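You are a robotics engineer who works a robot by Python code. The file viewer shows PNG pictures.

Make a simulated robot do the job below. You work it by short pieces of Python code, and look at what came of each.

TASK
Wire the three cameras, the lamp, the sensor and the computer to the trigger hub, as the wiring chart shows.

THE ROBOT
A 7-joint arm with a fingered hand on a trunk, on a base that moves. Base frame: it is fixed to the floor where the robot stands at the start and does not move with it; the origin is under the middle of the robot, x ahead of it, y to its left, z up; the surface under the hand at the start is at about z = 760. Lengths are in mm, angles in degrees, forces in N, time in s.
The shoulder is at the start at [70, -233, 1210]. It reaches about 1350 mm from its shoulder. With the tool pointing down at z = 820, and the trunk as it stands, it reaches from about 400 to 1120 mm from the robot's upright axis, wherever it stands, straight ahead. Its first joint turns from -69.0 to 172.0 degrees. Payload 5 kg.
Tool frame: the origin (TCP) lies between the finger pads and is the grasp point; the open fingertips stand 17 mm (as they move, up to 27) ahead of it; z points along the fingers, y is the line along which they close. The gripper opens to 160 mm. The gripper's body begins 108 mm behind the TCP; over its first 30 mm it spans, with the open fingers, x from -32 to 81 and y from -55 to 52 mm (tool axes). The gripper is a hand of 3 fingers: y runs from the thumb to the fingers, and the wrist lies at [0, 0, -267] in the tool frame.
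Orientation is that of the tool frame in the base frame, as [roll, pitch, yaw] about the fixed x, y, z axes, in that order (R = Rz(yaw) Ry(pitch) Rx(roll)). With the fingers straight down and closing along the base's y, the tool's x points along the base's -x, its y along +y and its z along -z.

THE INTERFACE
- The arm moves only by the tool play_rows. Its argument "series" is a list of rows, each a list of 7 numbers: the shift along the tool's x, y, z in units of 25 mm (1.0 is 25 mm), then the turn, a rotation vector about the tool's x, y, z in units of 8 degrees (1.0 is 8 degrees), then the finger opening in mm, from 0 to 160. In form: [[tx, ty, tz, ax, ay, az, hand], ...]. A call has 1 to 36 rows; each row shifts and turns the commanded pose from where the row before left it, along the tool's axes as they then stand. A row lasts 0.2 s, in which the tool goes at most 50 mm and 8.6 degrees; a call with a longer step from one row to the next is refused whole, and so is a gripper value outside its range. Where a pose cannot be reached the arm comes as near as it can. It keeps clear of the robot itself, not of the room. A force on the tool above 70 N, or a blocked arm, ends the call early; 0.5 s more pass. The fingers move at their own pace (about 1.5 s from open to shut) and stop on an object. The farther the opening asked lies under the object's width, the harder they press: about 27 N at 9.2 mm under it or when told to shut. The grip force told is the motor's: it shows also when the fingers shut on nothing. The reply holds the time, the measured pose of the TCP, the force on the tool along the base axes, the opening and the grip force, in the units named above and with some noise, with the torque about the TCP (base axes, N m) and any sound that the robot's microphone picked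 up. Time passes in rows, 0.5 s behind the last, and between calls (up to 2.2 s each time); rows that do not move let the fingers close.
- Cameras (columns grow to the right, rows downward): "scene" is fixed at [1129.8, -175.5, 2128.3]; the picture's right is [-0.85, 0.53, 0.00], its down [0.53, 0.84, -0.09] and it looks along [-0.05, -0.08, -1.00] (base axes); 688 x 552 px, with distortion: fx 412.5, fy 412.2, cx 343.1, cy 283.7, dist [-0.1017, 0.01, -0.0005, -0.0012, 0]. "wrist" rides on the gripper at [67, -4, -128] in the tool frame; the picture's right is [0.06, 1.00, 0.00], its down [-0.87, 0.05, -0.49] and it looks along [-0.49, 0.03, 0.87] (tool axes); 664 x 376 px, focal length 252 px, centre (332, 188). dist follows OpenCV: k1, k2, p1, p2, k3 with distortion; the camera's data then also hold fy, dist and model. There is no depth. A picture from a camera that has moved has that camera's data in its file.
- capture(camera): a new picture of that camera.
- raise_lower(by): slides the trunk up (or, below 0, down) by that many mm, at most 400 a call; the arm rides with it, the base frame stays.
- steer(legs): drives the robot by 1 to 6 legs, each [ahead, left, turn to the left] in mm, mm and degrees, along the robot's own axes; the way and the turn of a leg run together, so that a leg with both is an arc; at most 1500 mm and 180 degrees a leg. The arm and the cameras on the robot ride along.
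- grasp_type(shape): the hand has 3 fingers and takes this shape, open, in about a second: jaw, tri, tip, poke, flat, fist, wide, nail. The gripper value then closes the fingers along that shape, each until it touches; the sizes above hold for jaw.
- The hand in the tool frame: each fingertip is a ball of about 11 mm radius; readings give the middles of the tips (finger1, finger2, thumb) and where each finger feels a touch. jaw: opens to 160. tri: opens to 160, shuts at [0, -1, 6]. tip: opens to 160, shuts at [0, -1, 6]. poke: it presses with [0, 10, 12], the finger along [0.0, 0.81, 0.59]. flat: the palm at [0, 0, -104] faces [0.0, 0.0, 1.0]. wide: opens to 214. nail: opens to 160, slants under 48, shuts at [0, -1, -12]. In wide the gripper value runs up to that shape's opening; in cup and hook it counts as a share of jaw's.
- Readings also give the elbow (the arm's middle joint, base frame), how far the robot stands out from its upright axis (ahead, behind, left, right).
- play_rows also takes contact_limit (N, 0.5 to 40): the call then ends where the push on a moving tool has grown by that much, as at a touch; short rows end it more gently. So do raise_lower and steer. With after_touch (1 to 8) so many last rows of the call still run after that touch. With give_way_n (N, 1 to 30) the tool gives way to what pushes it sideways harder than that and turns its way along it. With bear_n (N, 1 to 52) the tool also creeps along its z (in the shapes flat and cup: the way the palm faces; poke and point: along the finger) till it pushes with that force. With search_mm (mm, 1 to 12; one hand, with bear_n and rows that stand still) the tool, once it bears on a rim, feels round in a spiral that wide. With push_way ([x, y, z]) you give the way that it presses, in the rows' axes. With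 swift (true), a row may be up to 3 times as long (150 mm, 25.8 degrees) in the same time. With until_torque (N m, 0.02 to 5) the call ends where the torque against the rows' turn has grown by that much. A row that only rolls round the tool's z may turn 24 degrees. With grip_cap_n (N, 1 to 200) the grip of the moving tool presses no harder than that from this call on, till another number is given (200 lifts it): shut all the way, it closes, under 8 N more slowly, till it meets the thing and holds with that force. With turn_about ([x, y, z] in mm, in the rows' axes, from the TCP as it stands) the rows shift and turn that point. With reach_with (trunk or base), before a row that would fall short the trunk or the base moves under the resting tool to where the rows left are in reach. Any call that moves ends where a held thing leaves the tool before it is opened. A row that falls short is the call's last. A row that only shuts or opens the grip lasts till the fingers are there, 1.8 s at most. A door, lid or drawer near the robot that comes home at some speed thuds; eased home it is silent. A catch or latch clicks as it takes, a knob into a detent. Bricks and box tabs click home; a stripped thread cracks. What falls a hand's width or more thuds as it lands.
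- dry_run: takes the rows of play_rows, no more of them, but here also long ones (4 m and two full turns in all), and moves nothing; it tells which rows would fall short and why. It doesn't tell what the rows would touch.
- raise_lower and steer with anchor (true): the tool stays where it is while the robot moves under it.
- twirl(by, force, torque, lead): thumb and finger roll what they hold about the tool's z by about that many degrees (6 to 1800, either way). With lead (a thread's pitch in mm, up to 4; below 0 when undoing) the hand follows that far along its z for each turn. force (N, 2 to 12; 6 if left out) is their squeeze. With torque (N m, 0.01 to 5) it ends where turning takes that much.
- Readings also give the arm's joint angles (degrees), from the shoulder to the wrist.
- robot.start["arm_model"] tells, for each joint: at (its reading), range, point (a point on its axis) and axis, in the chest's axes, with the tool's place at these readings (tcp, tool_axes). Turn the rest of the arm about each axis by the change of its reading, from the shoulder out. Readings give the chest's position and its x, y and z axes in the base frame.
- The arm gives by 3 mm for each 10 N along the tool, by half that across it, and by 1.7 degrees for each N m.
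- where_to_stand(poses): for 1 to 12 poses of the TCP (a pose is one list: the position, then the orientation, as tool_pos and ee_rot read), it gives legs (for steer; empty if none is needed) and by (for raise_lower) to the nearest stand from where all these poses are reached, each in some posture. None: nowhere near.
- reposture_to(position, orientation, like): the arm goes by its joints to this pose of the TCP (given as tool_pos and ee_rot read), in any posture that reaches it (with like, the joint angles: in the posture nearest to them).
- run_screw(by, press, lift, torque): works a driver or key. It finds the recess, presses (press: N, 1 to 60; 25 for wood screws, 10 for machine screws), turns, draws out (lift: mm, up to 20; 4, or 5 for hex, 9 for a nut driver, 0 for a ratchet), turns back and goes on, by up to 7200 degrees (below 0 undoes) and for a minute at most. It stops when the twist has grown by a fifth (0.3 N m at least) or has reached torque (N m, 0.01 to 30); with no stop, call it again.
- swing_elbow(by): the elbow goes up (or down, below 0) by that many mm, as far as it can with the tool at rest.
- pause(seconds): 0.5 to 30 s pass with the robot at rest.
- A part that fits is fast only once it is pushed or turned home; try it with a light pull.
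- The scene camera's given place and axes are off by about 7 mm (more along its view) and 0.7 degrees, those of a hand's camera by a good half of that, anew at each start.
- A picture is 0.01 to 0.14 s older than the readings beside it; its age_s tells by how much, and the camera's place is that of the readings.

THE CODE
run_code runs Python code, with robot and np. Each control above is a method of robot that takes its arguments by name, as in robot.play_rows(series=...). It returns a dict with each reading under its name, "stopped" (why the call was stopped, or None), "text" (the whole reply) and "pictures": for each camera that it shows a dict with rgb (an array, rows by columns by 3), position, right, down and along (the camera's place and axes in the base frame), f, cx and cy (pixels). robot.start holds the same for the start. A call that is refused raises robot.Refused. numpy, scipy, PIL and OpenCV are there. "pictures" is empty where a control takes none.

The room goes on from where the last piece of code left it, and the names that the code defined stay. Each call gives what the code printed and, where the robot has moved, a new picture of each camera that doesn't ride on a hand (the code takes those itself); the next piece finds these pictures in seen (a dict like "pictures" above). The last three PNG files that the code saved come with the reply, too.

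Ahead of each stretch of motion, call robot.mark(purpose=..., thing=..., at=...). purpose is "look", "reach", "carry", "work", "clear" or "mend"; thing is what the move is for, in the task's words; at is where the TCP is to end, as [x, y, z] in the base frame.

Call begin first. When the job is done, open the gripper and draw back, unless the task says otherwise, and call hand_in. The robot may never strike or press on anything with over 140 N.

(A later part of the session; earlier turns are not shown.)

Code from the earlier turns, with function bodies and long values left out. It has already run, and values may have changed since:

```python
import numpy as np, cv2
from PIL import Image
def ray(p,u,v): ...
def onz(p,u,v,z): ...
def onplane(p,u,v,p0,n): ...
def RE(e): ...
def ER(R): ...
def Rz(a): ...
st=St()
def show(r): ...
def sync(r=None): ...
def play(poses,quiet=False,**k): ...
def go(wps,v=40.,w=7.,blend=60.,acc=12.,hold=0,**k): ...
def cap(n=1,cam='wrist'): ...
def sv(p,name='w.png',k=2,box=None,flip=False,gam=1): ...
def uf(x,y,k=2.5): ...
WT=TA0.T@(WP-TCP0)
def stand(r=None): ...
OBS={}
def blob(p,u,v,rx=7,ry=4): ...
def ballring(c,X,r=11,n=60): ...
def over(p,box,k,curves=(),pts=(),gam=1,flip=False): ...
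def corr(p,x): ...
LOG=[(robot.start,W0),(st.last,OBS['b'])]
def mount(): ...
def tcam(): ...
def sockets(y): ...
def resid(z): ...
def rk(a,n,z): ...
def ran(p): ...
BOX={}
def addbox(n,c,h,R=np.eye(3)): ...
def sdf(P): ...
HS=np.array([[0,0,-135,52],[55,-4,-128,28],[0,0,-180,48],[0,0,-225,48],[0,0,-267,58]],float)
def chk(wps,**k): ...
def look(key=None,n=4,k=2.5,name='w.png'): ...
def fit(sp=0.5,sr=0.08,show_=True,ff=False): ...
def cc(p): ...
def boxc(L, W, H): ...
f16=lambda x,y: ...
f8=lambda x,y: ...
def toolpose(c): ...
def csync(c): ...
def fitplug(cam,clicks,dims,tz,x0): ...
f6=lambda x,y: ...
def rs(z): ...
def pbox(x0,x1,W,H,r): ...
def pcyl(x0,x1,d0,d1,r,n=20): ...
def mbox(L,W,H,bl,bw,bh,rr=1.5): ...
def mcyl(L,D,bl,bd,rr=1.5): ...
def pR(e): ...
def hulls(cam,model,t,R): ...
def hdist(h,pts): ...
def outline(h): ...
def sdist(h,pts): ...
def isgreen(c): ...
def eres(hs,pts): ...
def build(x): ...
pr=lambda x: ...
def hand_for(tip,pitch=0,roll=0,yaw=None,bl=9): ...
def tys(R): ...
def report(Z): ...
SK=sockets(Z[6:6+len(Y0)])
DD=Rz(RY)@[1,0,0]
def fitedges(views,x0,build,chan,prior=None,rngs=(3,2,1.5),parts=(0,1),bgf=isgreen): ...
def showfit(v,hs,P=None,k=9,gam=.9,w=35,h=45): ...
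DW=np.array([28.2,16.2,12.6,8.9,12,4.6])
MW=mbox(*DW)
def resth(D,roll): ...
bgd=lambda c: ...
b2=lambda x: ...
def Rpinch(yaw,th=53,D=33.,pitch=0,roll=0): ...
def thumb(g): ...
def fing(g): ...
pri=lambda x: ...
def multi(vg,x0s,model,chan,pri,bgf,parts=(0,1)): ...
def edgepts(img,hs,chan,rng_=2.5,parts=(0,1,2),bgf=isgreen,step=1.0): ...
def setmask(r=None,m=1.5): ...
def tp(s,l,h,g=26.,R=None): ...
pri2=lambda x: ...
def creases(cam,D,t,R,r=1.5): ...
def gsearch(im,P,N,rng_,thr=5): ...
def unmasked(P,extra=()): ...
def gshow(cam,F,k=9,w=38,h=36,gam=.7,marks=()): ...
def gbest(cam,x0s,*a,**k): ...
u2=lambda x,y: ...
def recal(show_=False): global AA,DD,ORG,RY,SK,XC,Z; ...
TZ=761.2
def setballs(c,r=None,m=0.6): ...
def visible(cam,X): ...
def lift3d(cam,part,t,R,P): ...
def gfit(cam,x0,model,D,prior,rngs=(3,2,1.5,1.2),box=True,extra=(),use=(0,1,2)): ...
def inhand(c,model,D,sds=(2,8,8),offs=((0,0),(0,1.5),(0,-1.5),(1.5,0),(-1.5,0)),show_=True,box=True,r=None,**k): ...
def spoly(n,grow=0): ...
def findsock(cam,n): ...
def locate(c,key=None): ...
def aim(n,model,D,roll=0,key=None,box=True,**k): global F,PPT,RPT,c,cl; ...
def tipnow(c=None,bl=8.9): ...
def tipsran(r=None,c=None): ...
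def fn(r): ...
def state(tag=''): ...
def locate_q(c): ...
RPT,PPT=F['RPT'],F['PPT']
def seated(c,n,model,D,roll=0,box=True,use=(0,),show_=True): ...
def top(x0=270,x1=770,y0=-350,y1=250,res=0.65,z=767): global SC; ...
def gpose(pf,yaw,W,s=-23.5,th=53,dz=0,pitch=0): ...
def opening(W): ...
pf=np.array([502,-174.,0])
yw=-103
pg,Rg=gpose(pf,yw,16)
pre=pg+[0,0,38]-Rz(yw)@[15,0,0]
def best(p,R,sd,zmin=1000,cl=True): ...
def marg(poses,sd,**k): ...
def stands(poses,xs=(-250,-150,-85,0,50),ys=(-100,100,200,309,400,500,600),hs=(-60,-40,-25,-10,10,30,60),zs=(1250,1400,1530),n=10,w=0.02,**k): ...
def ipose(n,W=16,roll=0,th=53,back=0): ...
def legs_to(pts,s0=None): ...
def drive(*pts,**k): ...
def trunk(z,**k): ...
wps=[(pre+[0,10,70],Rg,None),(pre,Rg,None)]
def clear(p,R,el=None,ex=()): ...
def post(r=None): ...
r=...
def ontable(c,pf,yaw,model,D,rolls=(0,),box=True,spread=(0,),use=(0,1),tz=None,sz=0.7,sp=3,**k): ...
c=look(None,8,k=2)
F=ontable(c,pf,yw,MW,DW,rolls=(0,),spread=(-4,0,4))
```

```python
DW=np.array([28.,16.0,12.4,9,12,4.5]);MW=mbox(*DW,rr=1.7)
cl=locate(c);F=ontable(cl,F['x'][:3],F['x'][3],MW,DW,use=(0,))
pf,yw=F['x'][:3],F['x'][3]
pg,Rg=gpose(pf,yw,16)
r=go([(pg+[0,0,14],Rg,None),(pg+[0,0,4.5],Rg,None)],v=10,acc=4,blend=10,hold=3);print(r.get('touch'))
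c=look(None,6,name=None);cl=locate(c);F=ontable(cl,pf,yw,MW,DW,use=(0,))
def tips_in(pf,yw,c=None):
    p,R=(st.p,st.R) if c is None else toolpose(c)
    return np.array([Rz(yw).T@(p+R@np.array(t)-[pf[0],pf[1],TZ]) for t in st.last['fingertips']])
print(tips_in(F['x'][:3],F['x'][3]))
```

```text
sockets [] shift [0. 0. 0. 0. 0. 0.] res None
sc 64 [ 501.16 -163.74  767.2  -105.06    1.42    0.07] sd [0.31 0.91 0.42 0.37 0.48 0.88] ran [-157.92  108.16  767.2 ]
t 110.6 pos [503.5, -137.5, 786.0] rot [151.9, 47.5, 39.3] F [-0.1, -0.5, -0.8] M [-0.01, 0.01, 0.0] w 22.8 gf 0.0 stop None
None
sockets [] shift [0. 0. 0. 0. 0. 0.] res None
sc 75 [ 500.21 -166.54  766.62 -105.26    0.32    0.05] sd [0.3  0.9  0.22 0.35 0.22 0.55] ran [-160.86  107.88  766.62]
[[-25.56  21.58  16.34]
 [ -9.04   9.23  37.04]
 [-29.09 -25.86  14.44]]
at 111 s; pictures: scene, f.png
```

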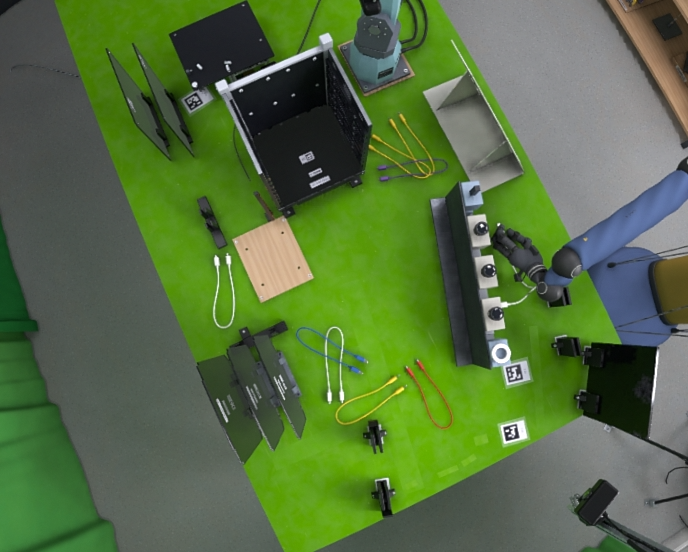

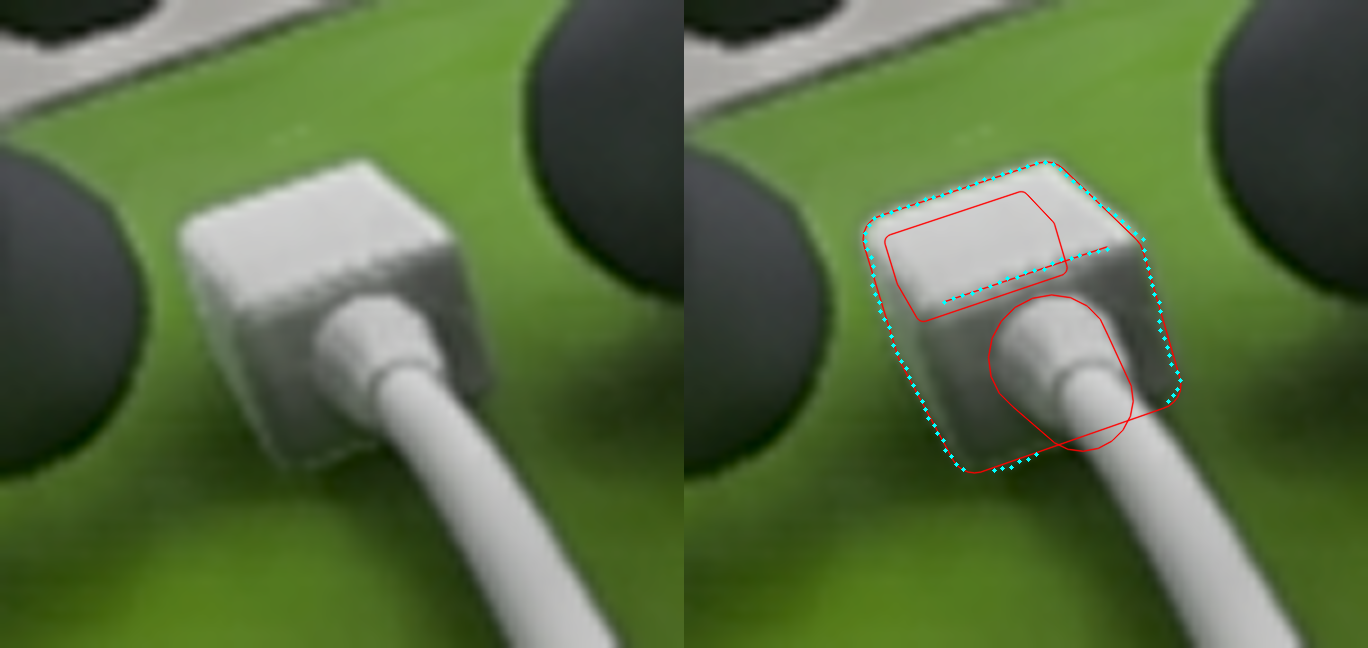

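```python
def grip(pg,Rg,cap_=20):
    r=go([(pg+[0,0,3],Rg,None),(pg,Rg,None)],v=3,acc=3,blend=1.5,quiet=True);print('down',fn(r),r.get('touch'))
    r=play([(st.p,st.R,0.)]*1,grip_cap_n=6,quiet=True);print('light',fn(r),r['fingertips'],r.get('touch'))
    r=play([(st.p,st.R,0.)]*2,grip_cap_n=cap_,quiet=True);print('firm',fn(r),r['finger_force'],r['fingertips'],r.get('touch'));return r
def lifted(pf,yw,model,D,roll=0,box=True,**k):
    global RPT,PPT,c,F
    c=look(None,8,name=None);F=inhand(c,model,D,box=box,**k);RPT,PPT=F['RPT'],F['PPT'];csync(c)
    p,R=st.p,st.R;Rq=R@RPT;print('tips in plug',[(Rq.T@(p+R@np.array(t)-F['x'][:3])).round(1).tolist() for t in st.last['fingertips']],'gf',st.last['finger_force'])
def setheld(pf,yw,z,roll=0):
    global RPT,PPT
    p,R=toolpose(cap(1));RPT=R.T@pR([yw,0,roll]);PPT=R.T@(np.r_[pf[:2],z]-p)
pf=np.array([500.5,-165.7,0]);yw=-105.2
pg,Rg=gpose(pf,yw,16,s=-23,dz=-0.5)
r=grip(pg,Rg);setheld(pf,yw,TZ+6.2)
robot.mark(purpose='carry',thing='white lead to HUB DATA 2',at=rk(-40,24,825).tolist())
r=go([(st.p+[0,0,22],None,0)],v=8,acc=4,hold=2);print(r['fingertips'],r.get('touch'))
lifted(pf,yw,MW,DW,use=(0,))
```

```text
down [1.24 2.86 7.3 ] [None, None, [6.8, -23.9, 17.2]]
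light [0.71 1.06 5.72] [[16.1, 17.0, 6.8], [-15.2, 9.6, 5.8], [-0.5, -16.2, 5.4]] [[20.1, 13.6, 16.9], None, [6.0, -10.2, 10.3]]
firm [0.13 0.45 4.37] 20.3 [[16.1, 17.0, 6.8], [-15.5, 0.8, 2.0], [-0.3, -10.5, 3.0]] [[14.8, 11.5, 8.3], None, [3.7, -3.8, 3.6]]
t 114.7 pos [501.5, -141.3, 801.6] rot [153.1, 47.1, 40.2] F [0.2, 0.6, -0.5] M [-0.02, 0.03, 0.0] w 4.4 gf 9.4 stop None
[[16.1, 17.0, 6.8], [-14.6, 3.9, 4.2], [-0.1, -13.3, 3.9]] [[12.8, 9.1, 7.2], None, [5.2, -4.9, 5.3]]
sc 47 a,n,z [-164.79  108.67  787.5 ] ypr [-81.63   0.58  -9.53] sd [0.29 0.77 0.2  0.6  0.28 0.6 ] moved [ 5.02 -0.29 -1.19] [-0.54  0.61 -9.23]
tips in plug [[-28.6, 16.2, 8.4], [-16.5, -10.7, 24.3], [-28.6, -18.3, 6.9]] gf 9.4
at 115 s; pictures: scene, f.png
```

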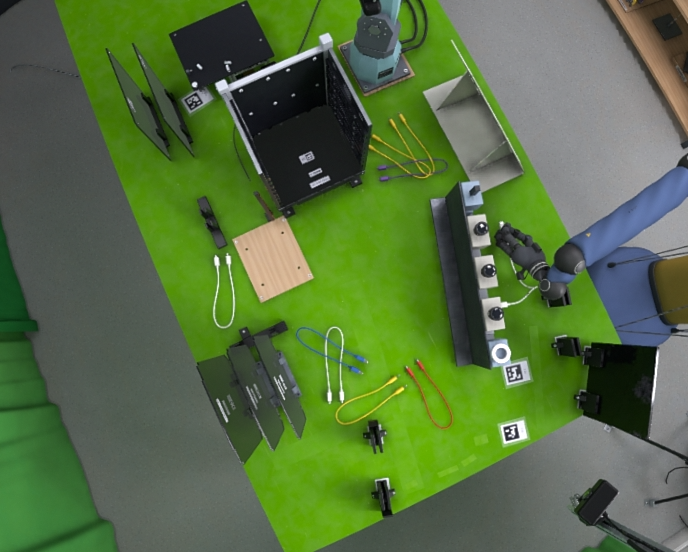

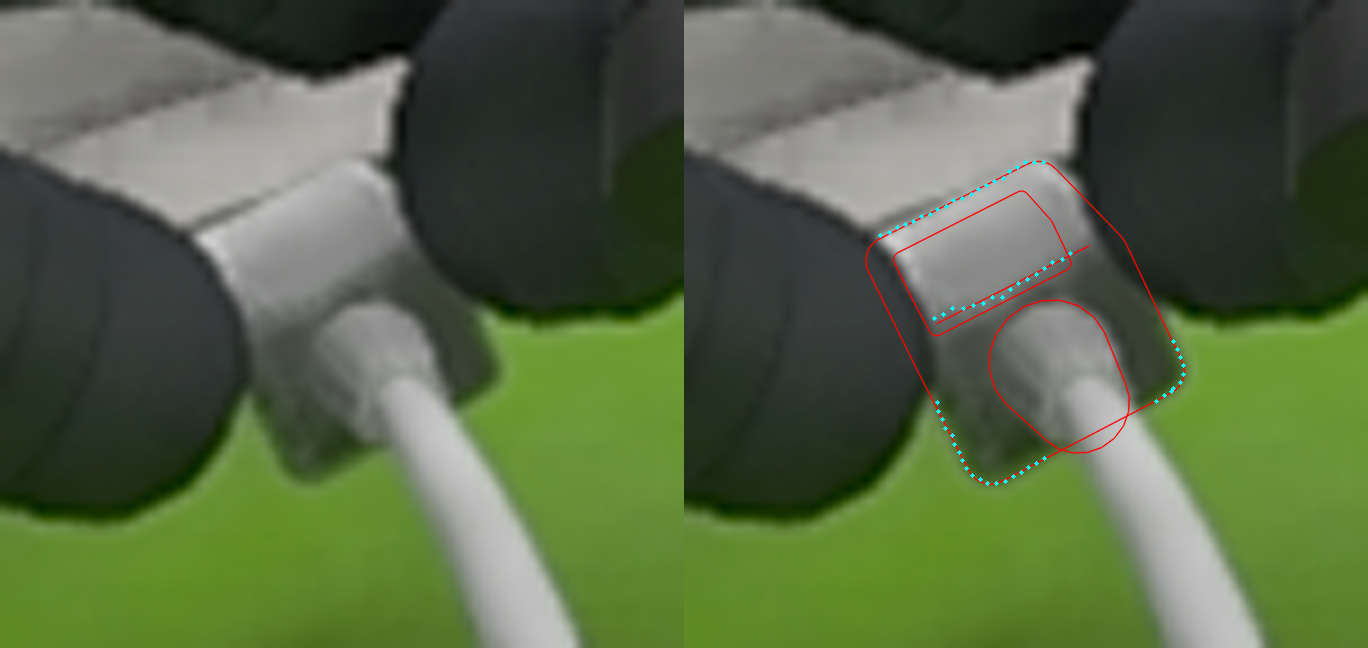

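```python
PPT=PPT-RPT@[1.5,0,0]
ph,Rh=hand_for(SK['H_D2']-DD*12);print(ran(ph),'wrist',ran(ph+Rh@WT))
wps=[(ph-DD*35+[0,0,2],Rh,0),(ph,Rh,0)]
chk(wps,v=20,w=6)
r=go(wps,v=20,w=6,acc=5,hold=3,blend=30);post();print(r['fingertips'],r.get('touch'))
```

```text
[-47.29  48.34 826.54] wrist [-76.39 262.06 983.44]
17 clear (31, 'holder1') | every row is in reach
time_s: 118.8
tool_pos: [586.9, -82.1, 826.3]
ee_rot: [141.9, 41.3, 113.6]
wrist_force: [0.0, -0.1, -0.7]
moment: [-0.02, 0.0, 0.0]
width: 0.0
finger_force: 15.6
shape: jaw
fingertips: [[15.5, 3.8, 2.9], [-14.5, 1.8, 4.5], [-1.1, -6.6, 2.7]]
joint angles: [70.2, 40.9, -123.3, 82.9, 9.3, -36.9, 51.6]
elbow: [55.3, -177.2, 1360.6]
joints allow a turn about the tool's z of: [240.0, -240.0]
trunk travel left (down, up): [-922.0, 18.0]
robot x, y, heading: [-200.5, 530.1, -20.0]
stands out: [978.0, 280.0, 280.0, 684.0]
chest position: [-196.7, 523.2, 1532.0]
chest axes: [[0.94, -0.3411, -0.0043], [0.3411, 0.94, 0.0047], [0.0024, -0.0059, 1.0]]
stopped in row 19: the held thing left the tool; the commanded pose is now the measured one
q [70.2, 40.9, -123.3, 82.9, 9.3, -36.9, 51.6] elbow [55.3, -177.2, 1360.6] clear (72, 'holder1')
[[15.5, 3.8, 2.9], [-14.5, 1.8, 4.5], [-1.1, -6.6, 2.7]] None
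at 119 s; pictures: scene
```

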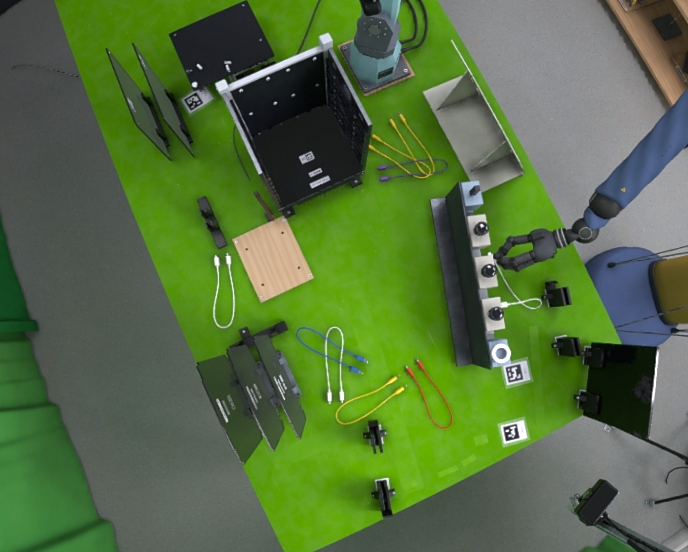

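```python
aim('H_D2',MW,DW,0,'k',use=(0,));print(tipsran())
```

```text
sockets ['C_TRIG', 'C_DATA', 'H_LAMP', 'H_T1', 'H_T2', 'H_T3'] shift [-1.33  0.1  -0.31 -0.01 -0.03  0.04] res 0.09381666094492402
sc 14 a,n,z [-42.    34.48 795.92] ypr [-4.52 -0.11 -2.49] sd [1.73 1.13 1.82 1.77 2.43 1.09] moved [ -0.26  -0.98 -15.41] [-4.19 -0.48 -2.83]
tip minus socket (a,n,z) [ -2.65  25.51 -15.37]
[[-36.86  66.85 816.55]
 [-53.59  49.31 834.41]
 [-54.18  60.14 822.76]]
at 119 s; pictures: w.png, f.png
```

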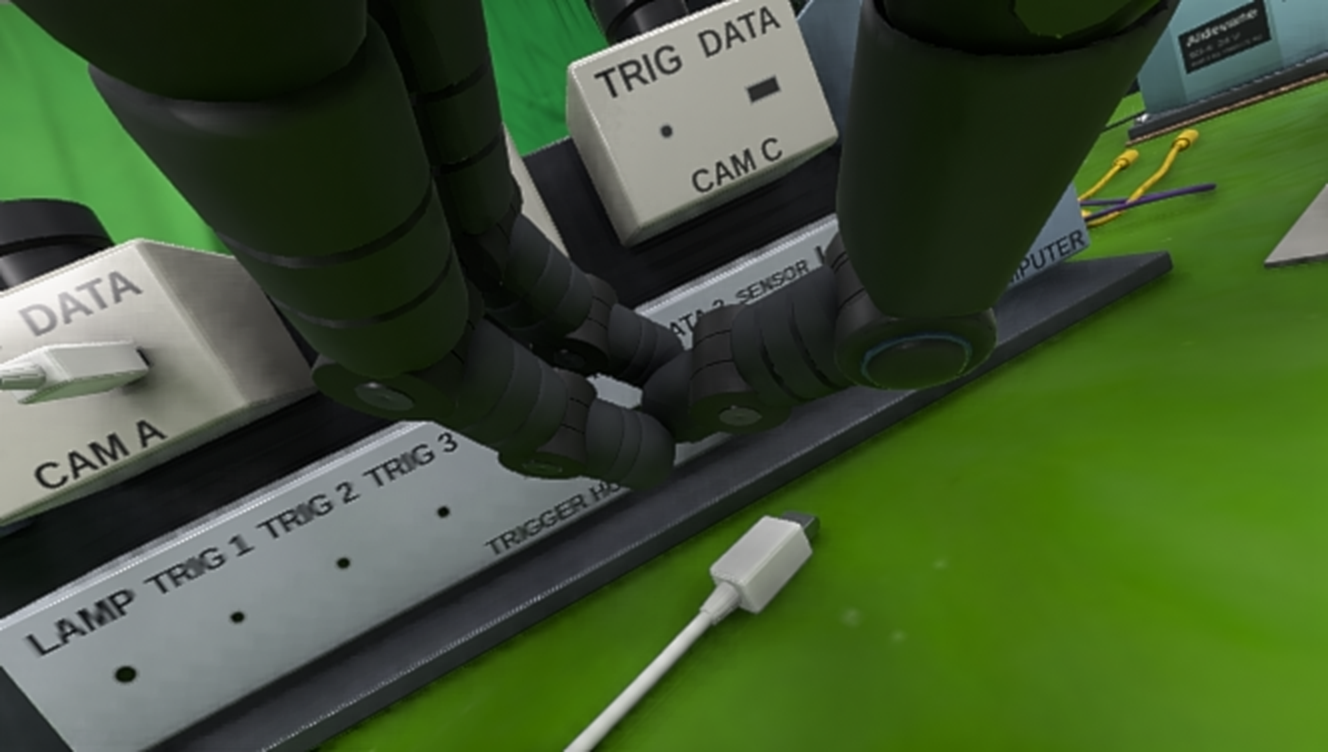

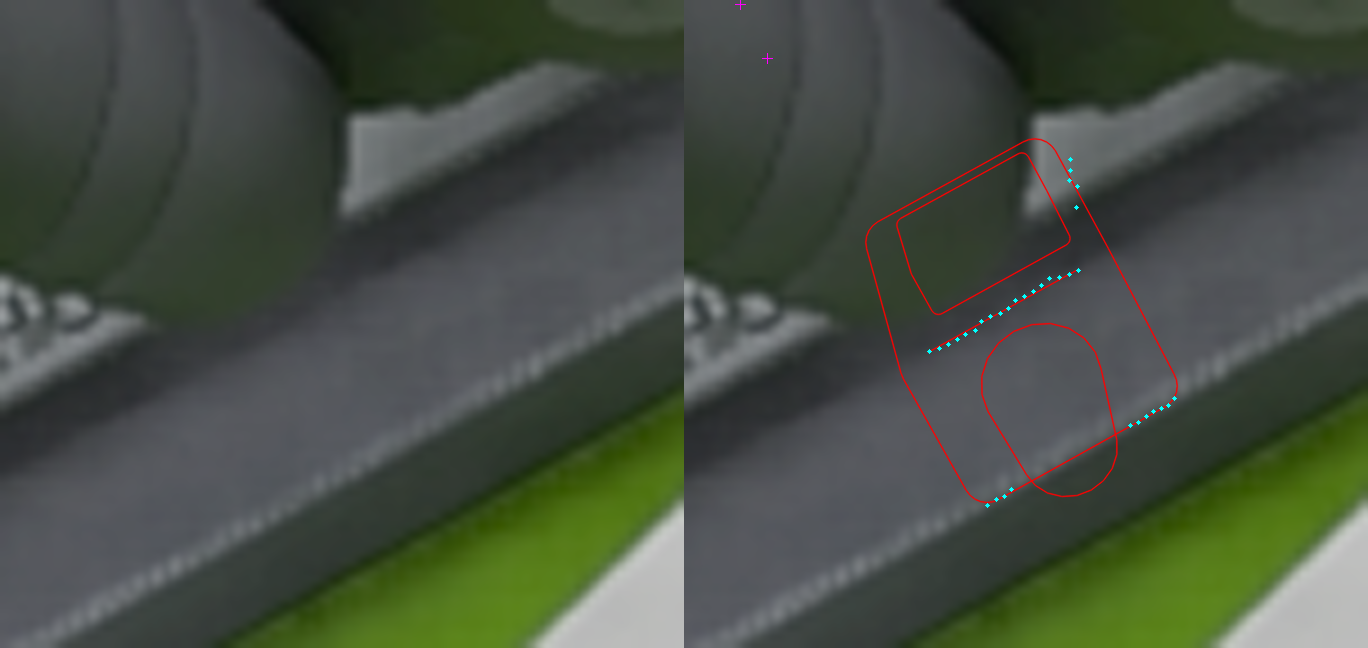

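```python
vg=cc(cl);a_=onz(vg,*u2(790,530),TZ+10);b_=onz(vg,*u2(732,592),TZ+6);yw=np.degrees(np.arctan2(*(a_-b_)[1::-1]));print(a_,b_,yw)
F=ontable(cl,a_,yw,MW,DW,rolls=(0,),spread=(-3,0,3))
for uv in[(600,590),(900,425),(400,705)]:
    o,d=ray(vg,*u2(*uv))
print('plate bottom',[ran(onz(vg,*u2(*uv),TZ)).round(1).tolist() for uv in[(330,752),(1171,270)]])
pb=ran(onz(vg,*u2(330,752),TZ))[1]
print('plate top',[ran(onplane(vg,*u2(*uv),rk(0,pb,0),DD)).round(1).tolist() for uv in[(270,750),(1168,254)]])
```

```text
[579.16 -99.13 771.2 ] [583.55 -73.85 767.2 ] -99.8335966599776
sc 117 [ 585.88 -103.02  765.32  -91.89   -1.18    7.8 ] sd [0.26 0.19 0.2  0.47 0.37 0.29] ran [-67.86  55.69 765.32]
plate bottom [[101.1, 26.5, 761.2], [-290.7, 18.4, 761.2]]
plate top [[115.3, 26.5, 772.4], [-280.0, 26.5, 772.7]]
at 119 s; pictures: f.png
```

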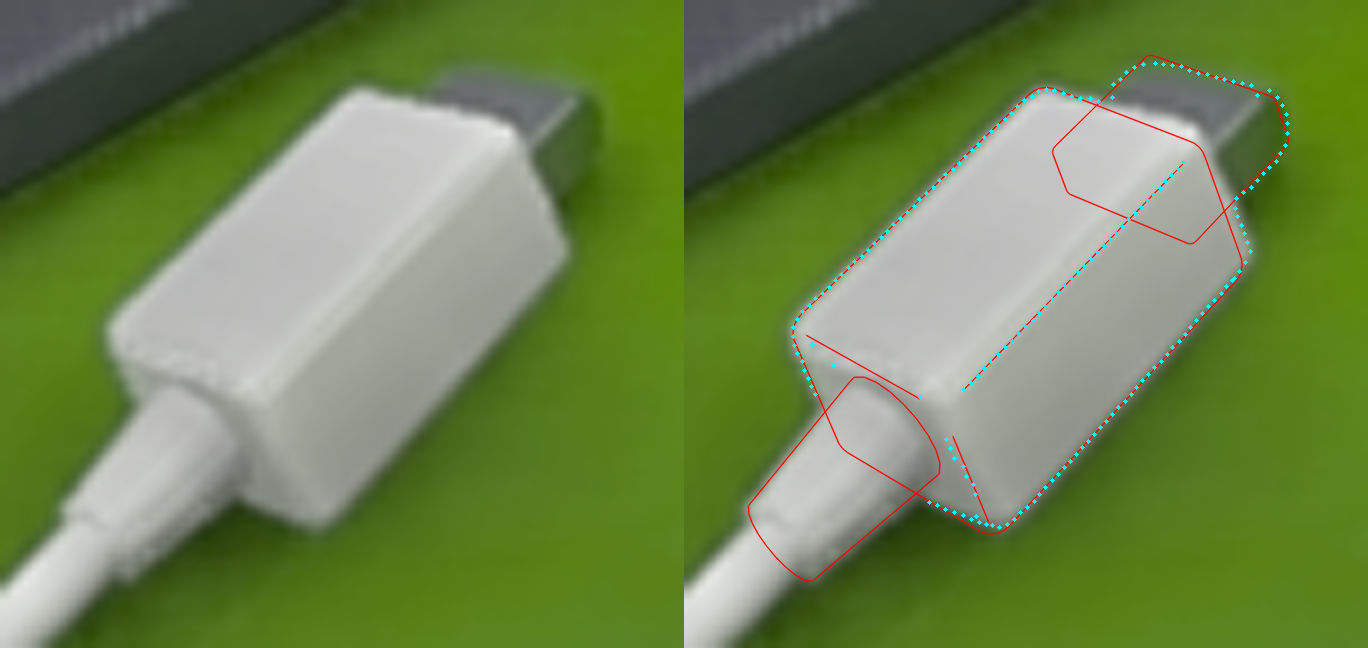

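```python
TZ=759.4
tcc=cc(tcam());ft=[[14.6,31.5,-11.2],[-15,31.8,-10.9],[0.4,-33.8,-12.7]]
for nm,uv,x in [('PIP f',(218,442),29),('DIP f',(495,552),26),('PIP t',(1375,415),18),('DIP t',(1128,520),13),('tip f',(707,520),15),('nail f',(690,572),15),('tip t',(930,470),0),('nail t',(945,525),0)]:
    print(nm,onplane(tcc,*uf(*uv),[x,0,0],[1,0,0]))
print('tip shape')
for nm,uv,x in [('PIP f',(378,478),29),('DIP f',(580,577),26),('PIP t',(1260,437),18),('DIP t',(1030,522),13)]:
    print(nm,onplane(tcc,*uf(*uv),[x,0,0],[1,0,0]))
Image.fromarray(over(OBS['c'],(170,120,500,260),5,[ballring(tcc,t,r_) for t,r_ in zip(ft,(10,10,12.5))],gam=.55,flip=True).copy()).save('w.png')
```

```text
PIP f [ 29.    71.69 -63.52]
DIP f [ 26.    57.5  -22.54]
PIP t [ 18.   -68.17 -66.23]
DIP t [ 13.   -57.17 -23.64]
tip f [ 15.    21.62 -17.29]
nail f [15.   30.76 13.41]
tip t [  0.   -22.23 -15.39]
nail t [  0.   -29.72  11.2 ]
tip shape
PIP f [ 29.    56.52 -56.1 ]
DIP f [ 26.    45.86 -11.32]
PIP t [ 18.   -58.05 -60.24]
DIP t [ 13.   -40.15 -20.43]
at 119 s; pictures: w.png
```

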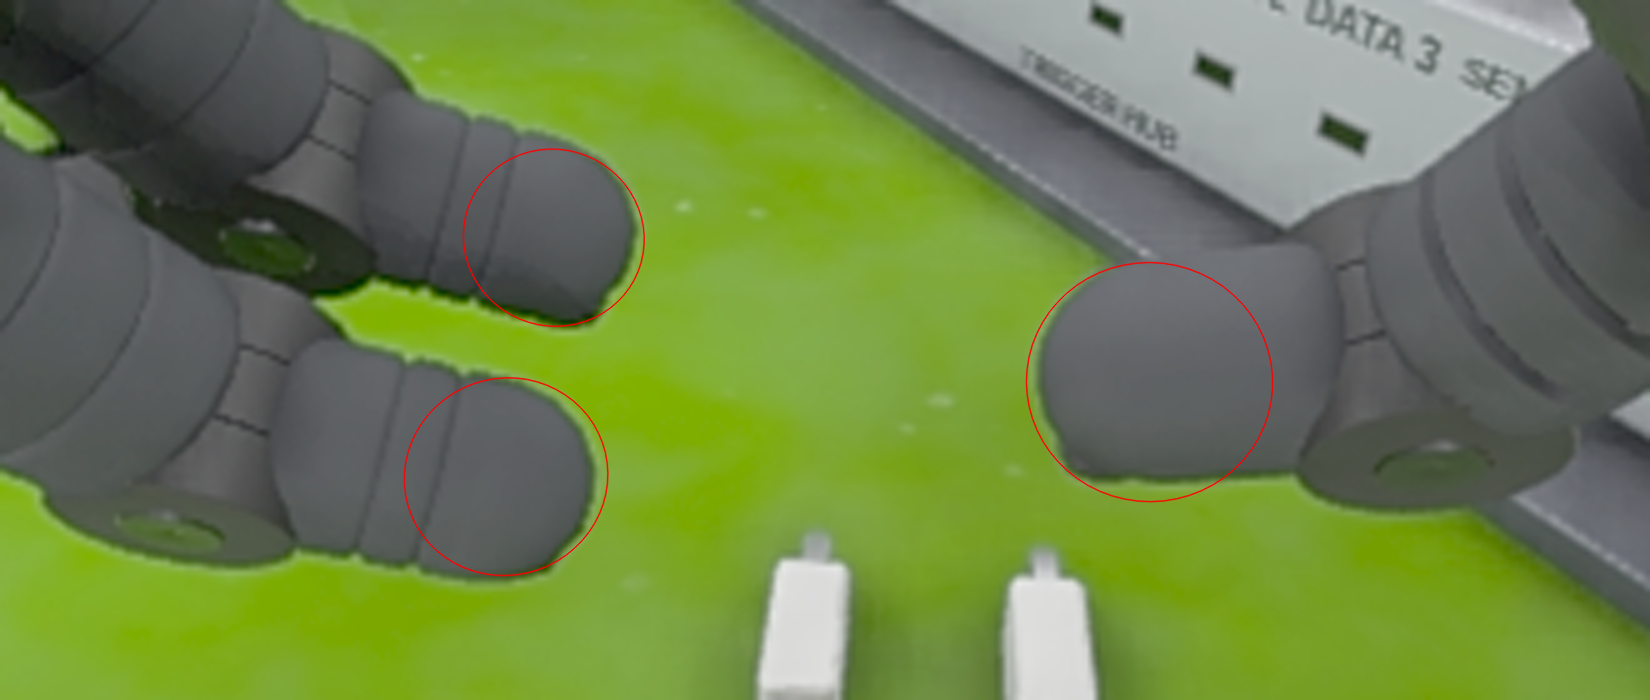

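```python
F=ontable(cl,F['x'][:3],F['x'][3],MW,DW,rolls=(5,))
top()
sv(OBS['k'],'w.png',2,flip=True,gam=.7)
```

```text
sc 127 [ 585.86 -103.01  765.33  -91.94   -1.22    7.8 ] sd [0.26 0.19 0.2  0.48 0.38 0.29] ran [-67.86  55.71 765.33]
at 119 s; pictures: f.png, o.png, w.png
```

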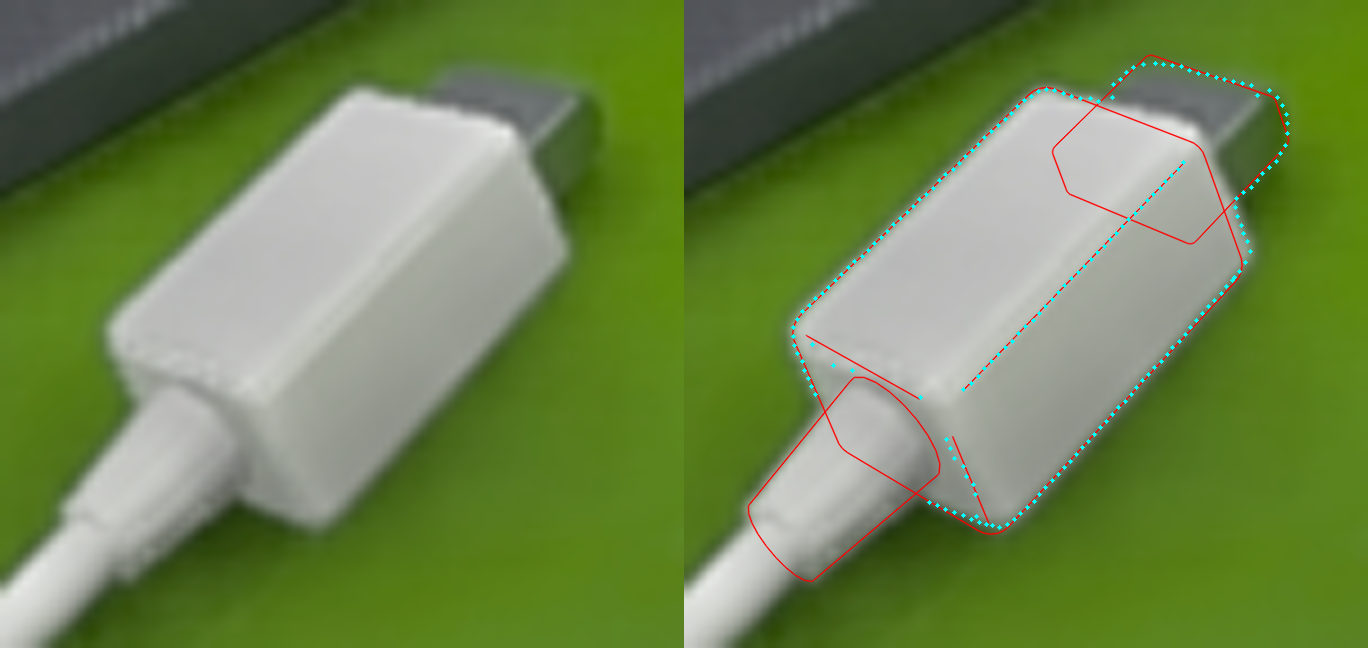

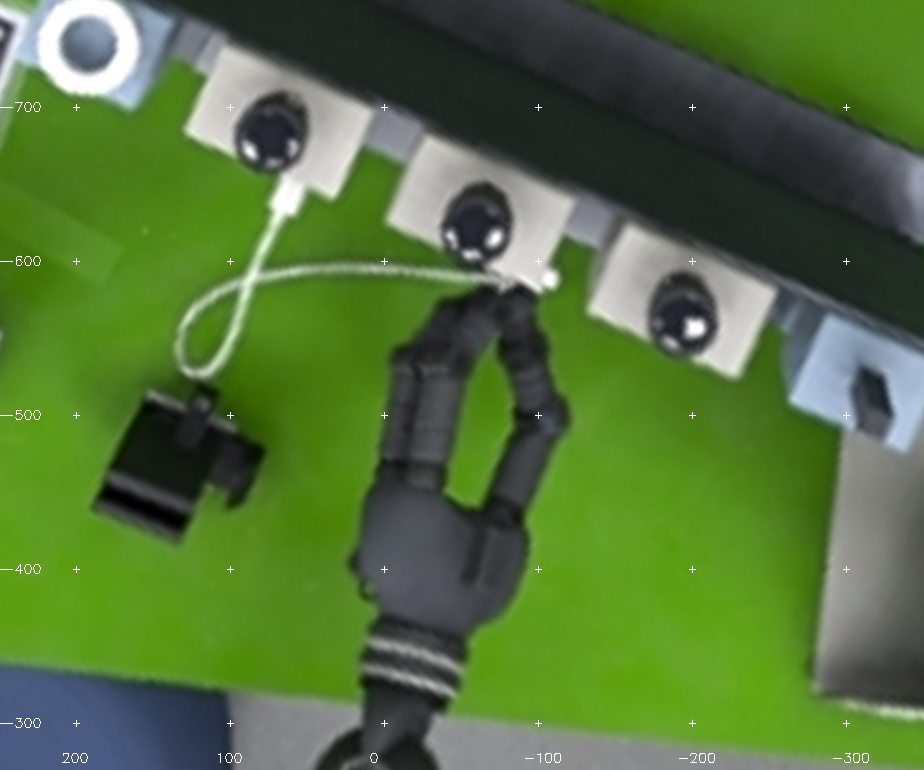

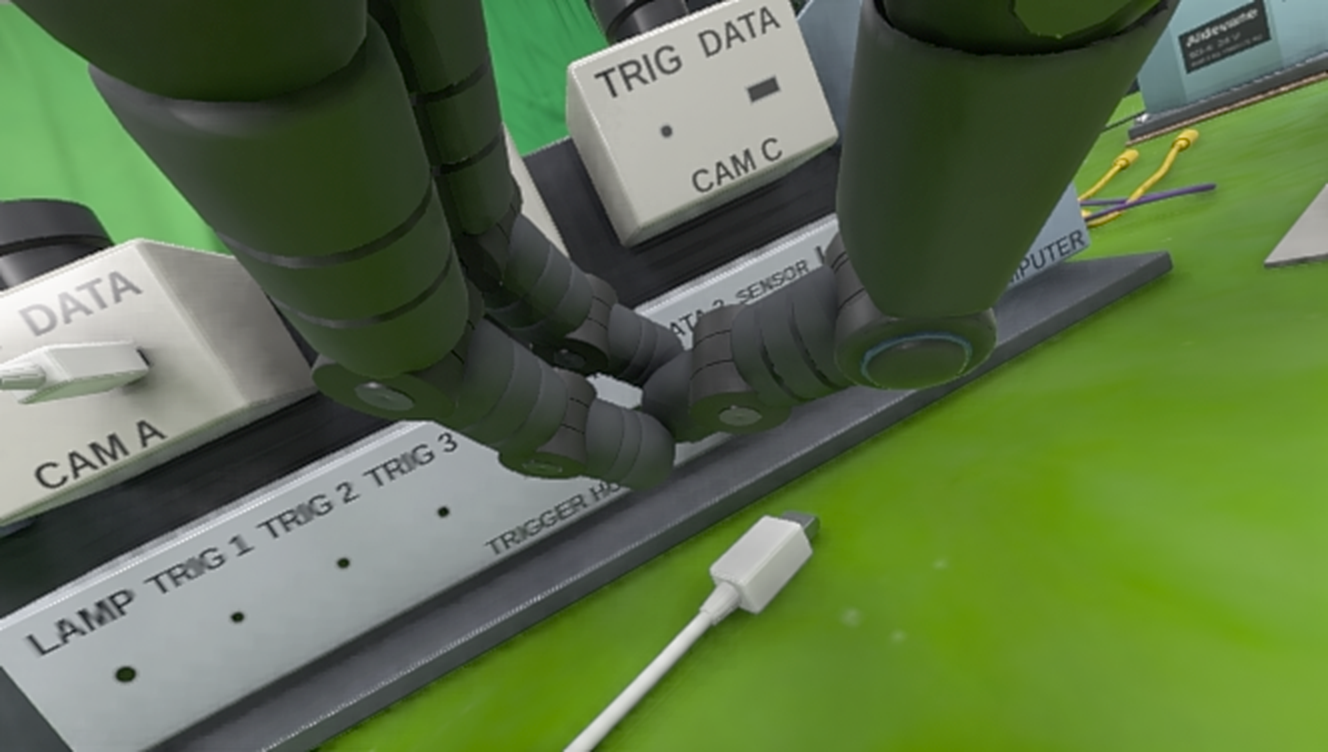

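```python
import inspect, types
out=[]
for k,v in list(globals().items()):
    if isinstance(v,types.FunctionType):
        try: out.append(k+str(inspect.signature(v)))
        except Exception as e: out.append(k)
print('\n'.join(out))
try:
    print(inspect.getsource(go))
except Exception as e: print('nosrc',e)
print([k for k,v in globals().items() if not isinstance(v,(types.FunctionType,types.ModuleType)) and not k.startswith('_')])
```

```text
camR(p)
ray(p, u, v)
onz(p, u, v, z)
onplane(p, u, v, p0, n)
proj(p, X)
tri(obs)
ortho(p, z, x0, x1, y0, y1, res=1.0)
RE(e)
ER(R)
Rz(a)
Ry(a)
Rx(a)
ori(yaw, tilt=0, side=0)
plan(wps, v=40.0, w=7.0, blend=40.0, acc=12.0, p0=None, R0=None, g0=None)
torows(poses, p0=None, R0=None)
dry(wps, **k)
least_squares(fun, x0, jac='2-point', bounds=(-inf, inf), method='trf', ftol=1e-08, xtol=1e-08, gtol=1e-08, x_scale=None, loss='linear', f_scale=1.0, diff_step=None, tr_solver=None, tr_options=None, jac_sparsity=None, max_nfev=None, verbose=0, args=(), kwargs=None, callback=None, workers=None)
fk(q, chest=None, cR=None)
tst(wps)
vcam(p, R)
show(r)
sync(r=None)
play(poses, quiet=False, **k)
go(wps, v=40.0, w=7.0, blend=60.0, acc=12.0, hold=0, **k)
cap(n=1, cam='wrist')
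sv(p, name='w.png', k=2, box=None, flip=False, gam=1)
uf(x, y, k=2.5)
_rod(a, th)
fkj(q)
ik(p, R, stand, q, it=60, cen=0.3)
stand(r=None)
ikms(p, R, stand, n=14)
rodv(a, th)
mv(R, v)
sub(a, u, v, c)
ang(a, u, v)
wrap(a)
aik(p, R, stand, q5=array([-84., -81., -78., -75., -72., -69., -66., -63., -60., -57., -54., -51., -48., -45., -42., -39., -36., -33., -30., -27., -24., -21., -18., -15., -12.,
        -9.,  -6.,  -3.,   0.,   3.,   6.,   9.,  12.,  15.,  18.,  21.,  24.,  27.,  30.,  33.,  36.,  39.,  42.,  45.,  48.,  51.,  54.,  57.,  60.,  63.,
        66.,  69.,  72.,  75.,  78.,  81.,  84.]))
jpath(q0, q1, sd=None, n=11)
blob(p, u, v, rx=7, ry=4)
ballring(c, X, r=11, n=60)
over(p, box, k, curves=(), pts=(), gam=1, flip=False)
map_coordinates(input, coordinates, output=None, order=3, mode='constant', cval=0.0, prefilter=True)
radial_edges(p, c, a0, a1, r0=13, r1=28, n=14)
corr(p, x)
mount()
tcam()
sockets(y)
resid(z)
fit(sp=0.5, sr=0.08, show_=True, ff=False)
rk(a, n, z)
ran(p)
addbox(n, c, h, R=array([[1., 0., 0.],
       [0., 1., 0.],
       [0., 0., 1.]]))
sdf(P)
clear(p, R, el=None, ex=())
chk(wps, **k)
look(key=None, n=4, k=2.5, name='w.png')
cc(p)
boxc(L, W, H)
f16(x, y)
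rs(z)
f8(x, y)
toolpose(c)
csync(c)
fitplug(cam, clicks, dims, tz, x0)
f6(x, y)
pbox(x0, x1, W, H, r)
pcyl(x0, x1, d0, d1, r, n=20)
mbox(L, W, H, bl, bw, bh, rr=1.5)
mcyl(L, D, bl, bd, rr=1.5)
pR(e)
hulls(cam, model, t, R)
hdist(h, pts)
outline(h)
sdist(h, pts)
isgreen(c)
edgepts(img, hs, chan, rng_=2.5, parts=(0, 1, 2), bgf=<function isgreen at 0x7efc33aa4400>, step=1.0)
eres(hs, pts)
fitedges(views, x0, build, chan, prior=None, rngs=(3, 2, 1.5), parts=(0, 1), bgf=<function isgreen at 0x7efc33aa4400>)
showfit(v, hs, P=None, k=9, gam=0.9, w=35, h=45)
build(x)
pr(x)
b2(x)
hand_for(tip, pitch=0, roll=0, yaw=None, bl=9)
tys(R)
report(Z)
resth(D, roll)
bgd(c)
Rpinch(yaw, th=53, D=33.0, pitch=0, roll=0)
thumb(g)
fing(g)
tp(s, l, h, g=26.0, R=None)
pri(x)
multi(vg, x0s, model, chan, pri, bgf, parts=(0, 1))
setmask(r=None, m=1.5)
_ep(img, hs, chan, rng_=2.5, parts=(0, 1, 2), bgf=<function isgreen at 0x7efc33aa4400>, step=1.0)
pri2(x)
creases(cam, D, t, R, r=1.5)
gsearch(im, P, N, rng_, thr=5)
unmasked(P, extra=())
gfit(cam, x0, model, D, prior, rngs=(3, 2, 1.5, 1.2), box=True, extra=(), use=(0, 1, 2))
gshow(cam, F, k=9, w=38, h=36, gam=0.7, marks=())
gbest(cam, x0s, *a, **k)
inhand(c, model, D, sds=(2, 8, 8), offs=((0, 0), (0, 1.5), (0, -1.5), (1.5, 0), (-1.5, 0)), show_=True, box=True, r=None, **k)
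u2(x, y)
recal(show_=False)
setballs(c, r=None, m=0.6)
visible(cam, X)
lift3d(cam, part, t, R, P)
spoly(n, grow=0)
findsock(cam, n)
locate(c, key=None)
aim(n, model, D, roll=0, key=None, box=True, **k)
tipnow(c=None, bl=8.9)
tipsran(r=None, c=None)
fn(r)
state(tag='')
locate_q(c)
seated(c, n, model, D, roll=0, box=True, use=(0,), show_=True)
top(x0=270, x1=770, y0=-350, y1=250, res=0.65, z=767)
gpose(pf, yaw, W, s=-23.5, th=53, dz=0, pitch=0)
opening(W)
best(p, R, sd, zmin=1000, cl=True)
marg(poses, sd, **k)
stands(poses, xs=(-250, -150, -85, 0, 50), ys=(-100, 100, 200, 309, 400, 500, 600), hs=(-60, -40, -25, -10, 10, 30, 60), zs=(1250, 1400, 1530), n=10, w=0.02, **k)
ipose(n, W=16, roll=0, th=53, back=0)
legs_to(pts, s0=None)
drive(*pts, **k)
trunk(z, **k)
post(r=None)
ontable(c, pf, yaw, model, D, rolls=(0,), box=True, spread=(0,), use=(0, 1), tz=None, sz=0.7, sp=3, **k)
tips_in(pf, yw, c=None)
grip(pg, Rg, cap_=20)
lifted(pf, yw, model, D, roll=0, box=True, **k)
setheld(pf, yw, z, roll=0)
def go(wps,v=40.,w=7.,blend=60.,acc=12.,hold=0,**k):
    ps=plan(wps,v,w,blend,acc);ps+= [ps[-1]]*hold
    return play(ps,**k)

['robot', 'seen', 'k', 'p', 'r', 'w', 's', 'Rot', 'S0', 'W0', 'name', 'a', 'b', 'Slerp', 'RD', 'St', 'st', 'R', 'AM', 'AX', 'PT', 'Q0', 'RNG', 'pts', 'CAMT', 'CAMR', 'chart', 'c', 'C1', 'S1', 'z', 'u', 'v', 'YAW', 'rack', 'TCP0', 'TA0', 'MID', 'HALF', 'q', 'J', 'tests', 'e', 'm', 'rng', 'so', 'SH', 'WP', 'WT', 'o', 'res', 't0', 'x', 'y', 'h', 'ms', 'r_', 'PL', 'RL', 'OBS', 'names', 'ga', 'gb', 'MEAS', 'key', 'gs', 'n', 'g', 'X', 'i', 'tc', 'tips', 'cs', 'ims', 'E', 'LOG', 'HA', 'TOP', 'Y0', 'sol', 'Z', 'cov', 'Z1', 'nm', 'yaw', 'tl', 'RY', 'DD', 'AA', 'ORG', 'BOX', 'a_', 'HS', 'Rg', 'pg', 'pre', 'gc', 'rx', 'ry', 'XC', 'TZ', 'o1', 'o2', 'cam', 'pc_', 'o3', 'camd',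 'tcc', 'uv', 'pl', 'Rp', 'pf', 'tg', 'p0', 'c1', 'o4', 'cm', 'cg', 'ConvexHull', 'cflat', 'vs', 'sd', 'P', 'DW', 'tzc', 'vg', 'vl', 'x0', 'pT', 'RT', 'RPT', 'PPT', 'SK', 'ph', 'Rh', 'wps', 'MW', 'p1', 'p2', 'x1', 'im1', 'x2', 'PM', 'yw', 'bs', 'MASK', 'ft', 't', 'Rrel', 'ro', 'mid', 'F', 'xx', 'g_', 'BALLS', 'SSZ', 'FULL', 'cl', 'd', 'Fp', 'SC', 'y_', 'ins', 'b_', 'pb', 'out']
at 119 s; pictures: none, as the robot has not moved
```

```python
c=look('resume')
top()
print(st.p,ER(st.R),st.g)
print({k:(np.round(v[0]),np.round(v[1])) for k,v in BOX.items()} if isinstance(BOX,dict) else BOX)
```

```text
[588.68 -82.81 826.7 ] [141.94  41.15 113.6 ] 0.0
{'rack': (array([697., -76., 847.]), array([ 32., 284.,  88.])), 'lens-124': (array([ 643., -188.,  950.]), array([19., 19., 16.])), 'lens0': (array([693., -75., 950.]), array([19., 19., 16.])), 'lens124': (array([743.,  39., 950.]), array([19., 19., 16.])), 'lens240': (array([790., 145., 950.]), array([19., 19., 16.])), 'sensrod': (array([ 596., -294.,  960.]), array([ 8.,  8., 27.])), 'chart': (array([ 359., -488.,  893.]), array([  3., 215., 155.])), 'chartbase': (array([ 400., -500.,  800.]), array([ 90., 205.,  40.])), 'holder1': (array([492., 122., 818.]), array([22., 42., 58.])), 'holder2': (array([548., 272., 818.]), array([25., 42., 58.])), 'panel': (array([525., 450., 920.]), array([ 15., 135., 160.])), 'cube': (array([ 945., -745.,  925.]), array([150., 175., 168.])), 'teal': (array([ 540., -920., 1000.]), array([110., 115., 240.])), 'plates': (array([1450., -125.,  910.]), array([ 90., 175., 155.])), 'clip': (array([1235.,  185.,  810.]), array([35., 50., 52.]))}
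at 119 s; pictures: w.png, o.png
```

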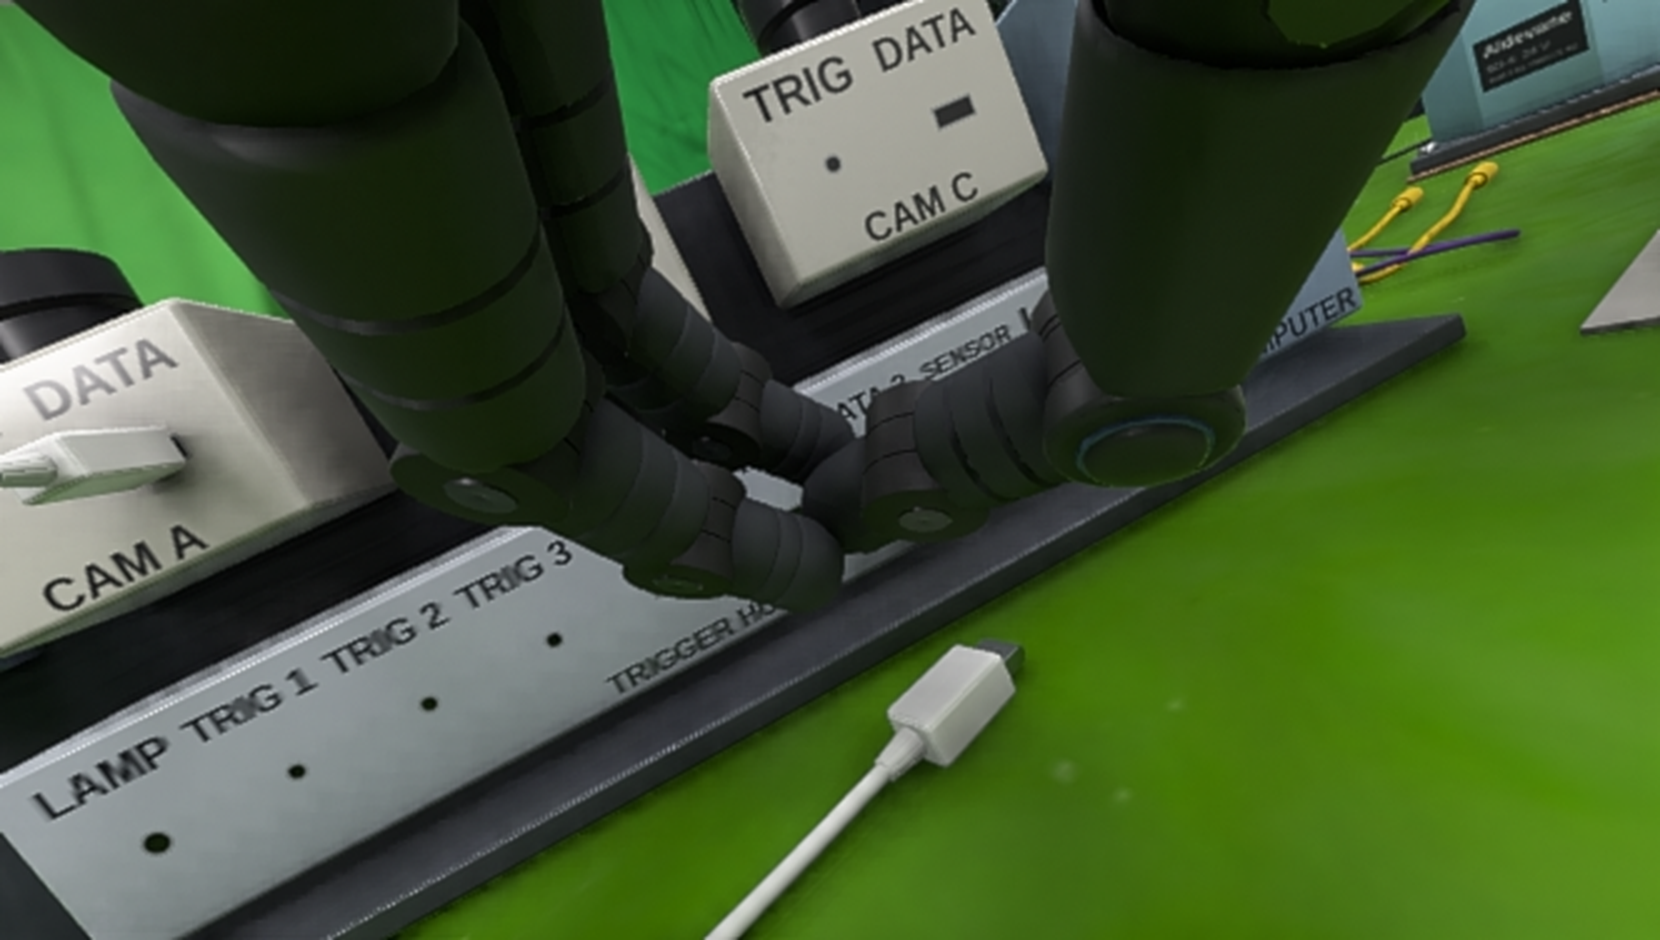

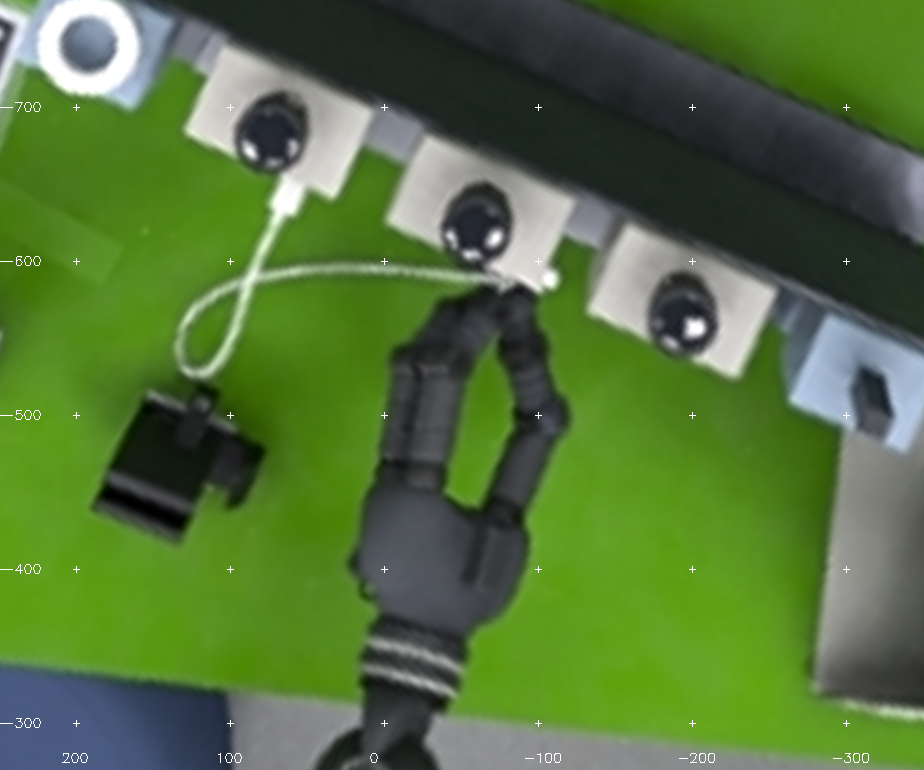

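```python
sv(LOG[2][1],'a.png',2.5,flip=True,gam=0.6)
sv(LOG[26][1],'b.png',5,box=(200,80,460,260),flip=True,gam=0.55)
sv(LOG[27][1],'c.png',8,box=(250,100,410,220),flip=True,gam=0.55)
```

```text
at 119 s; pictures: a.png, b.png, c.png
```

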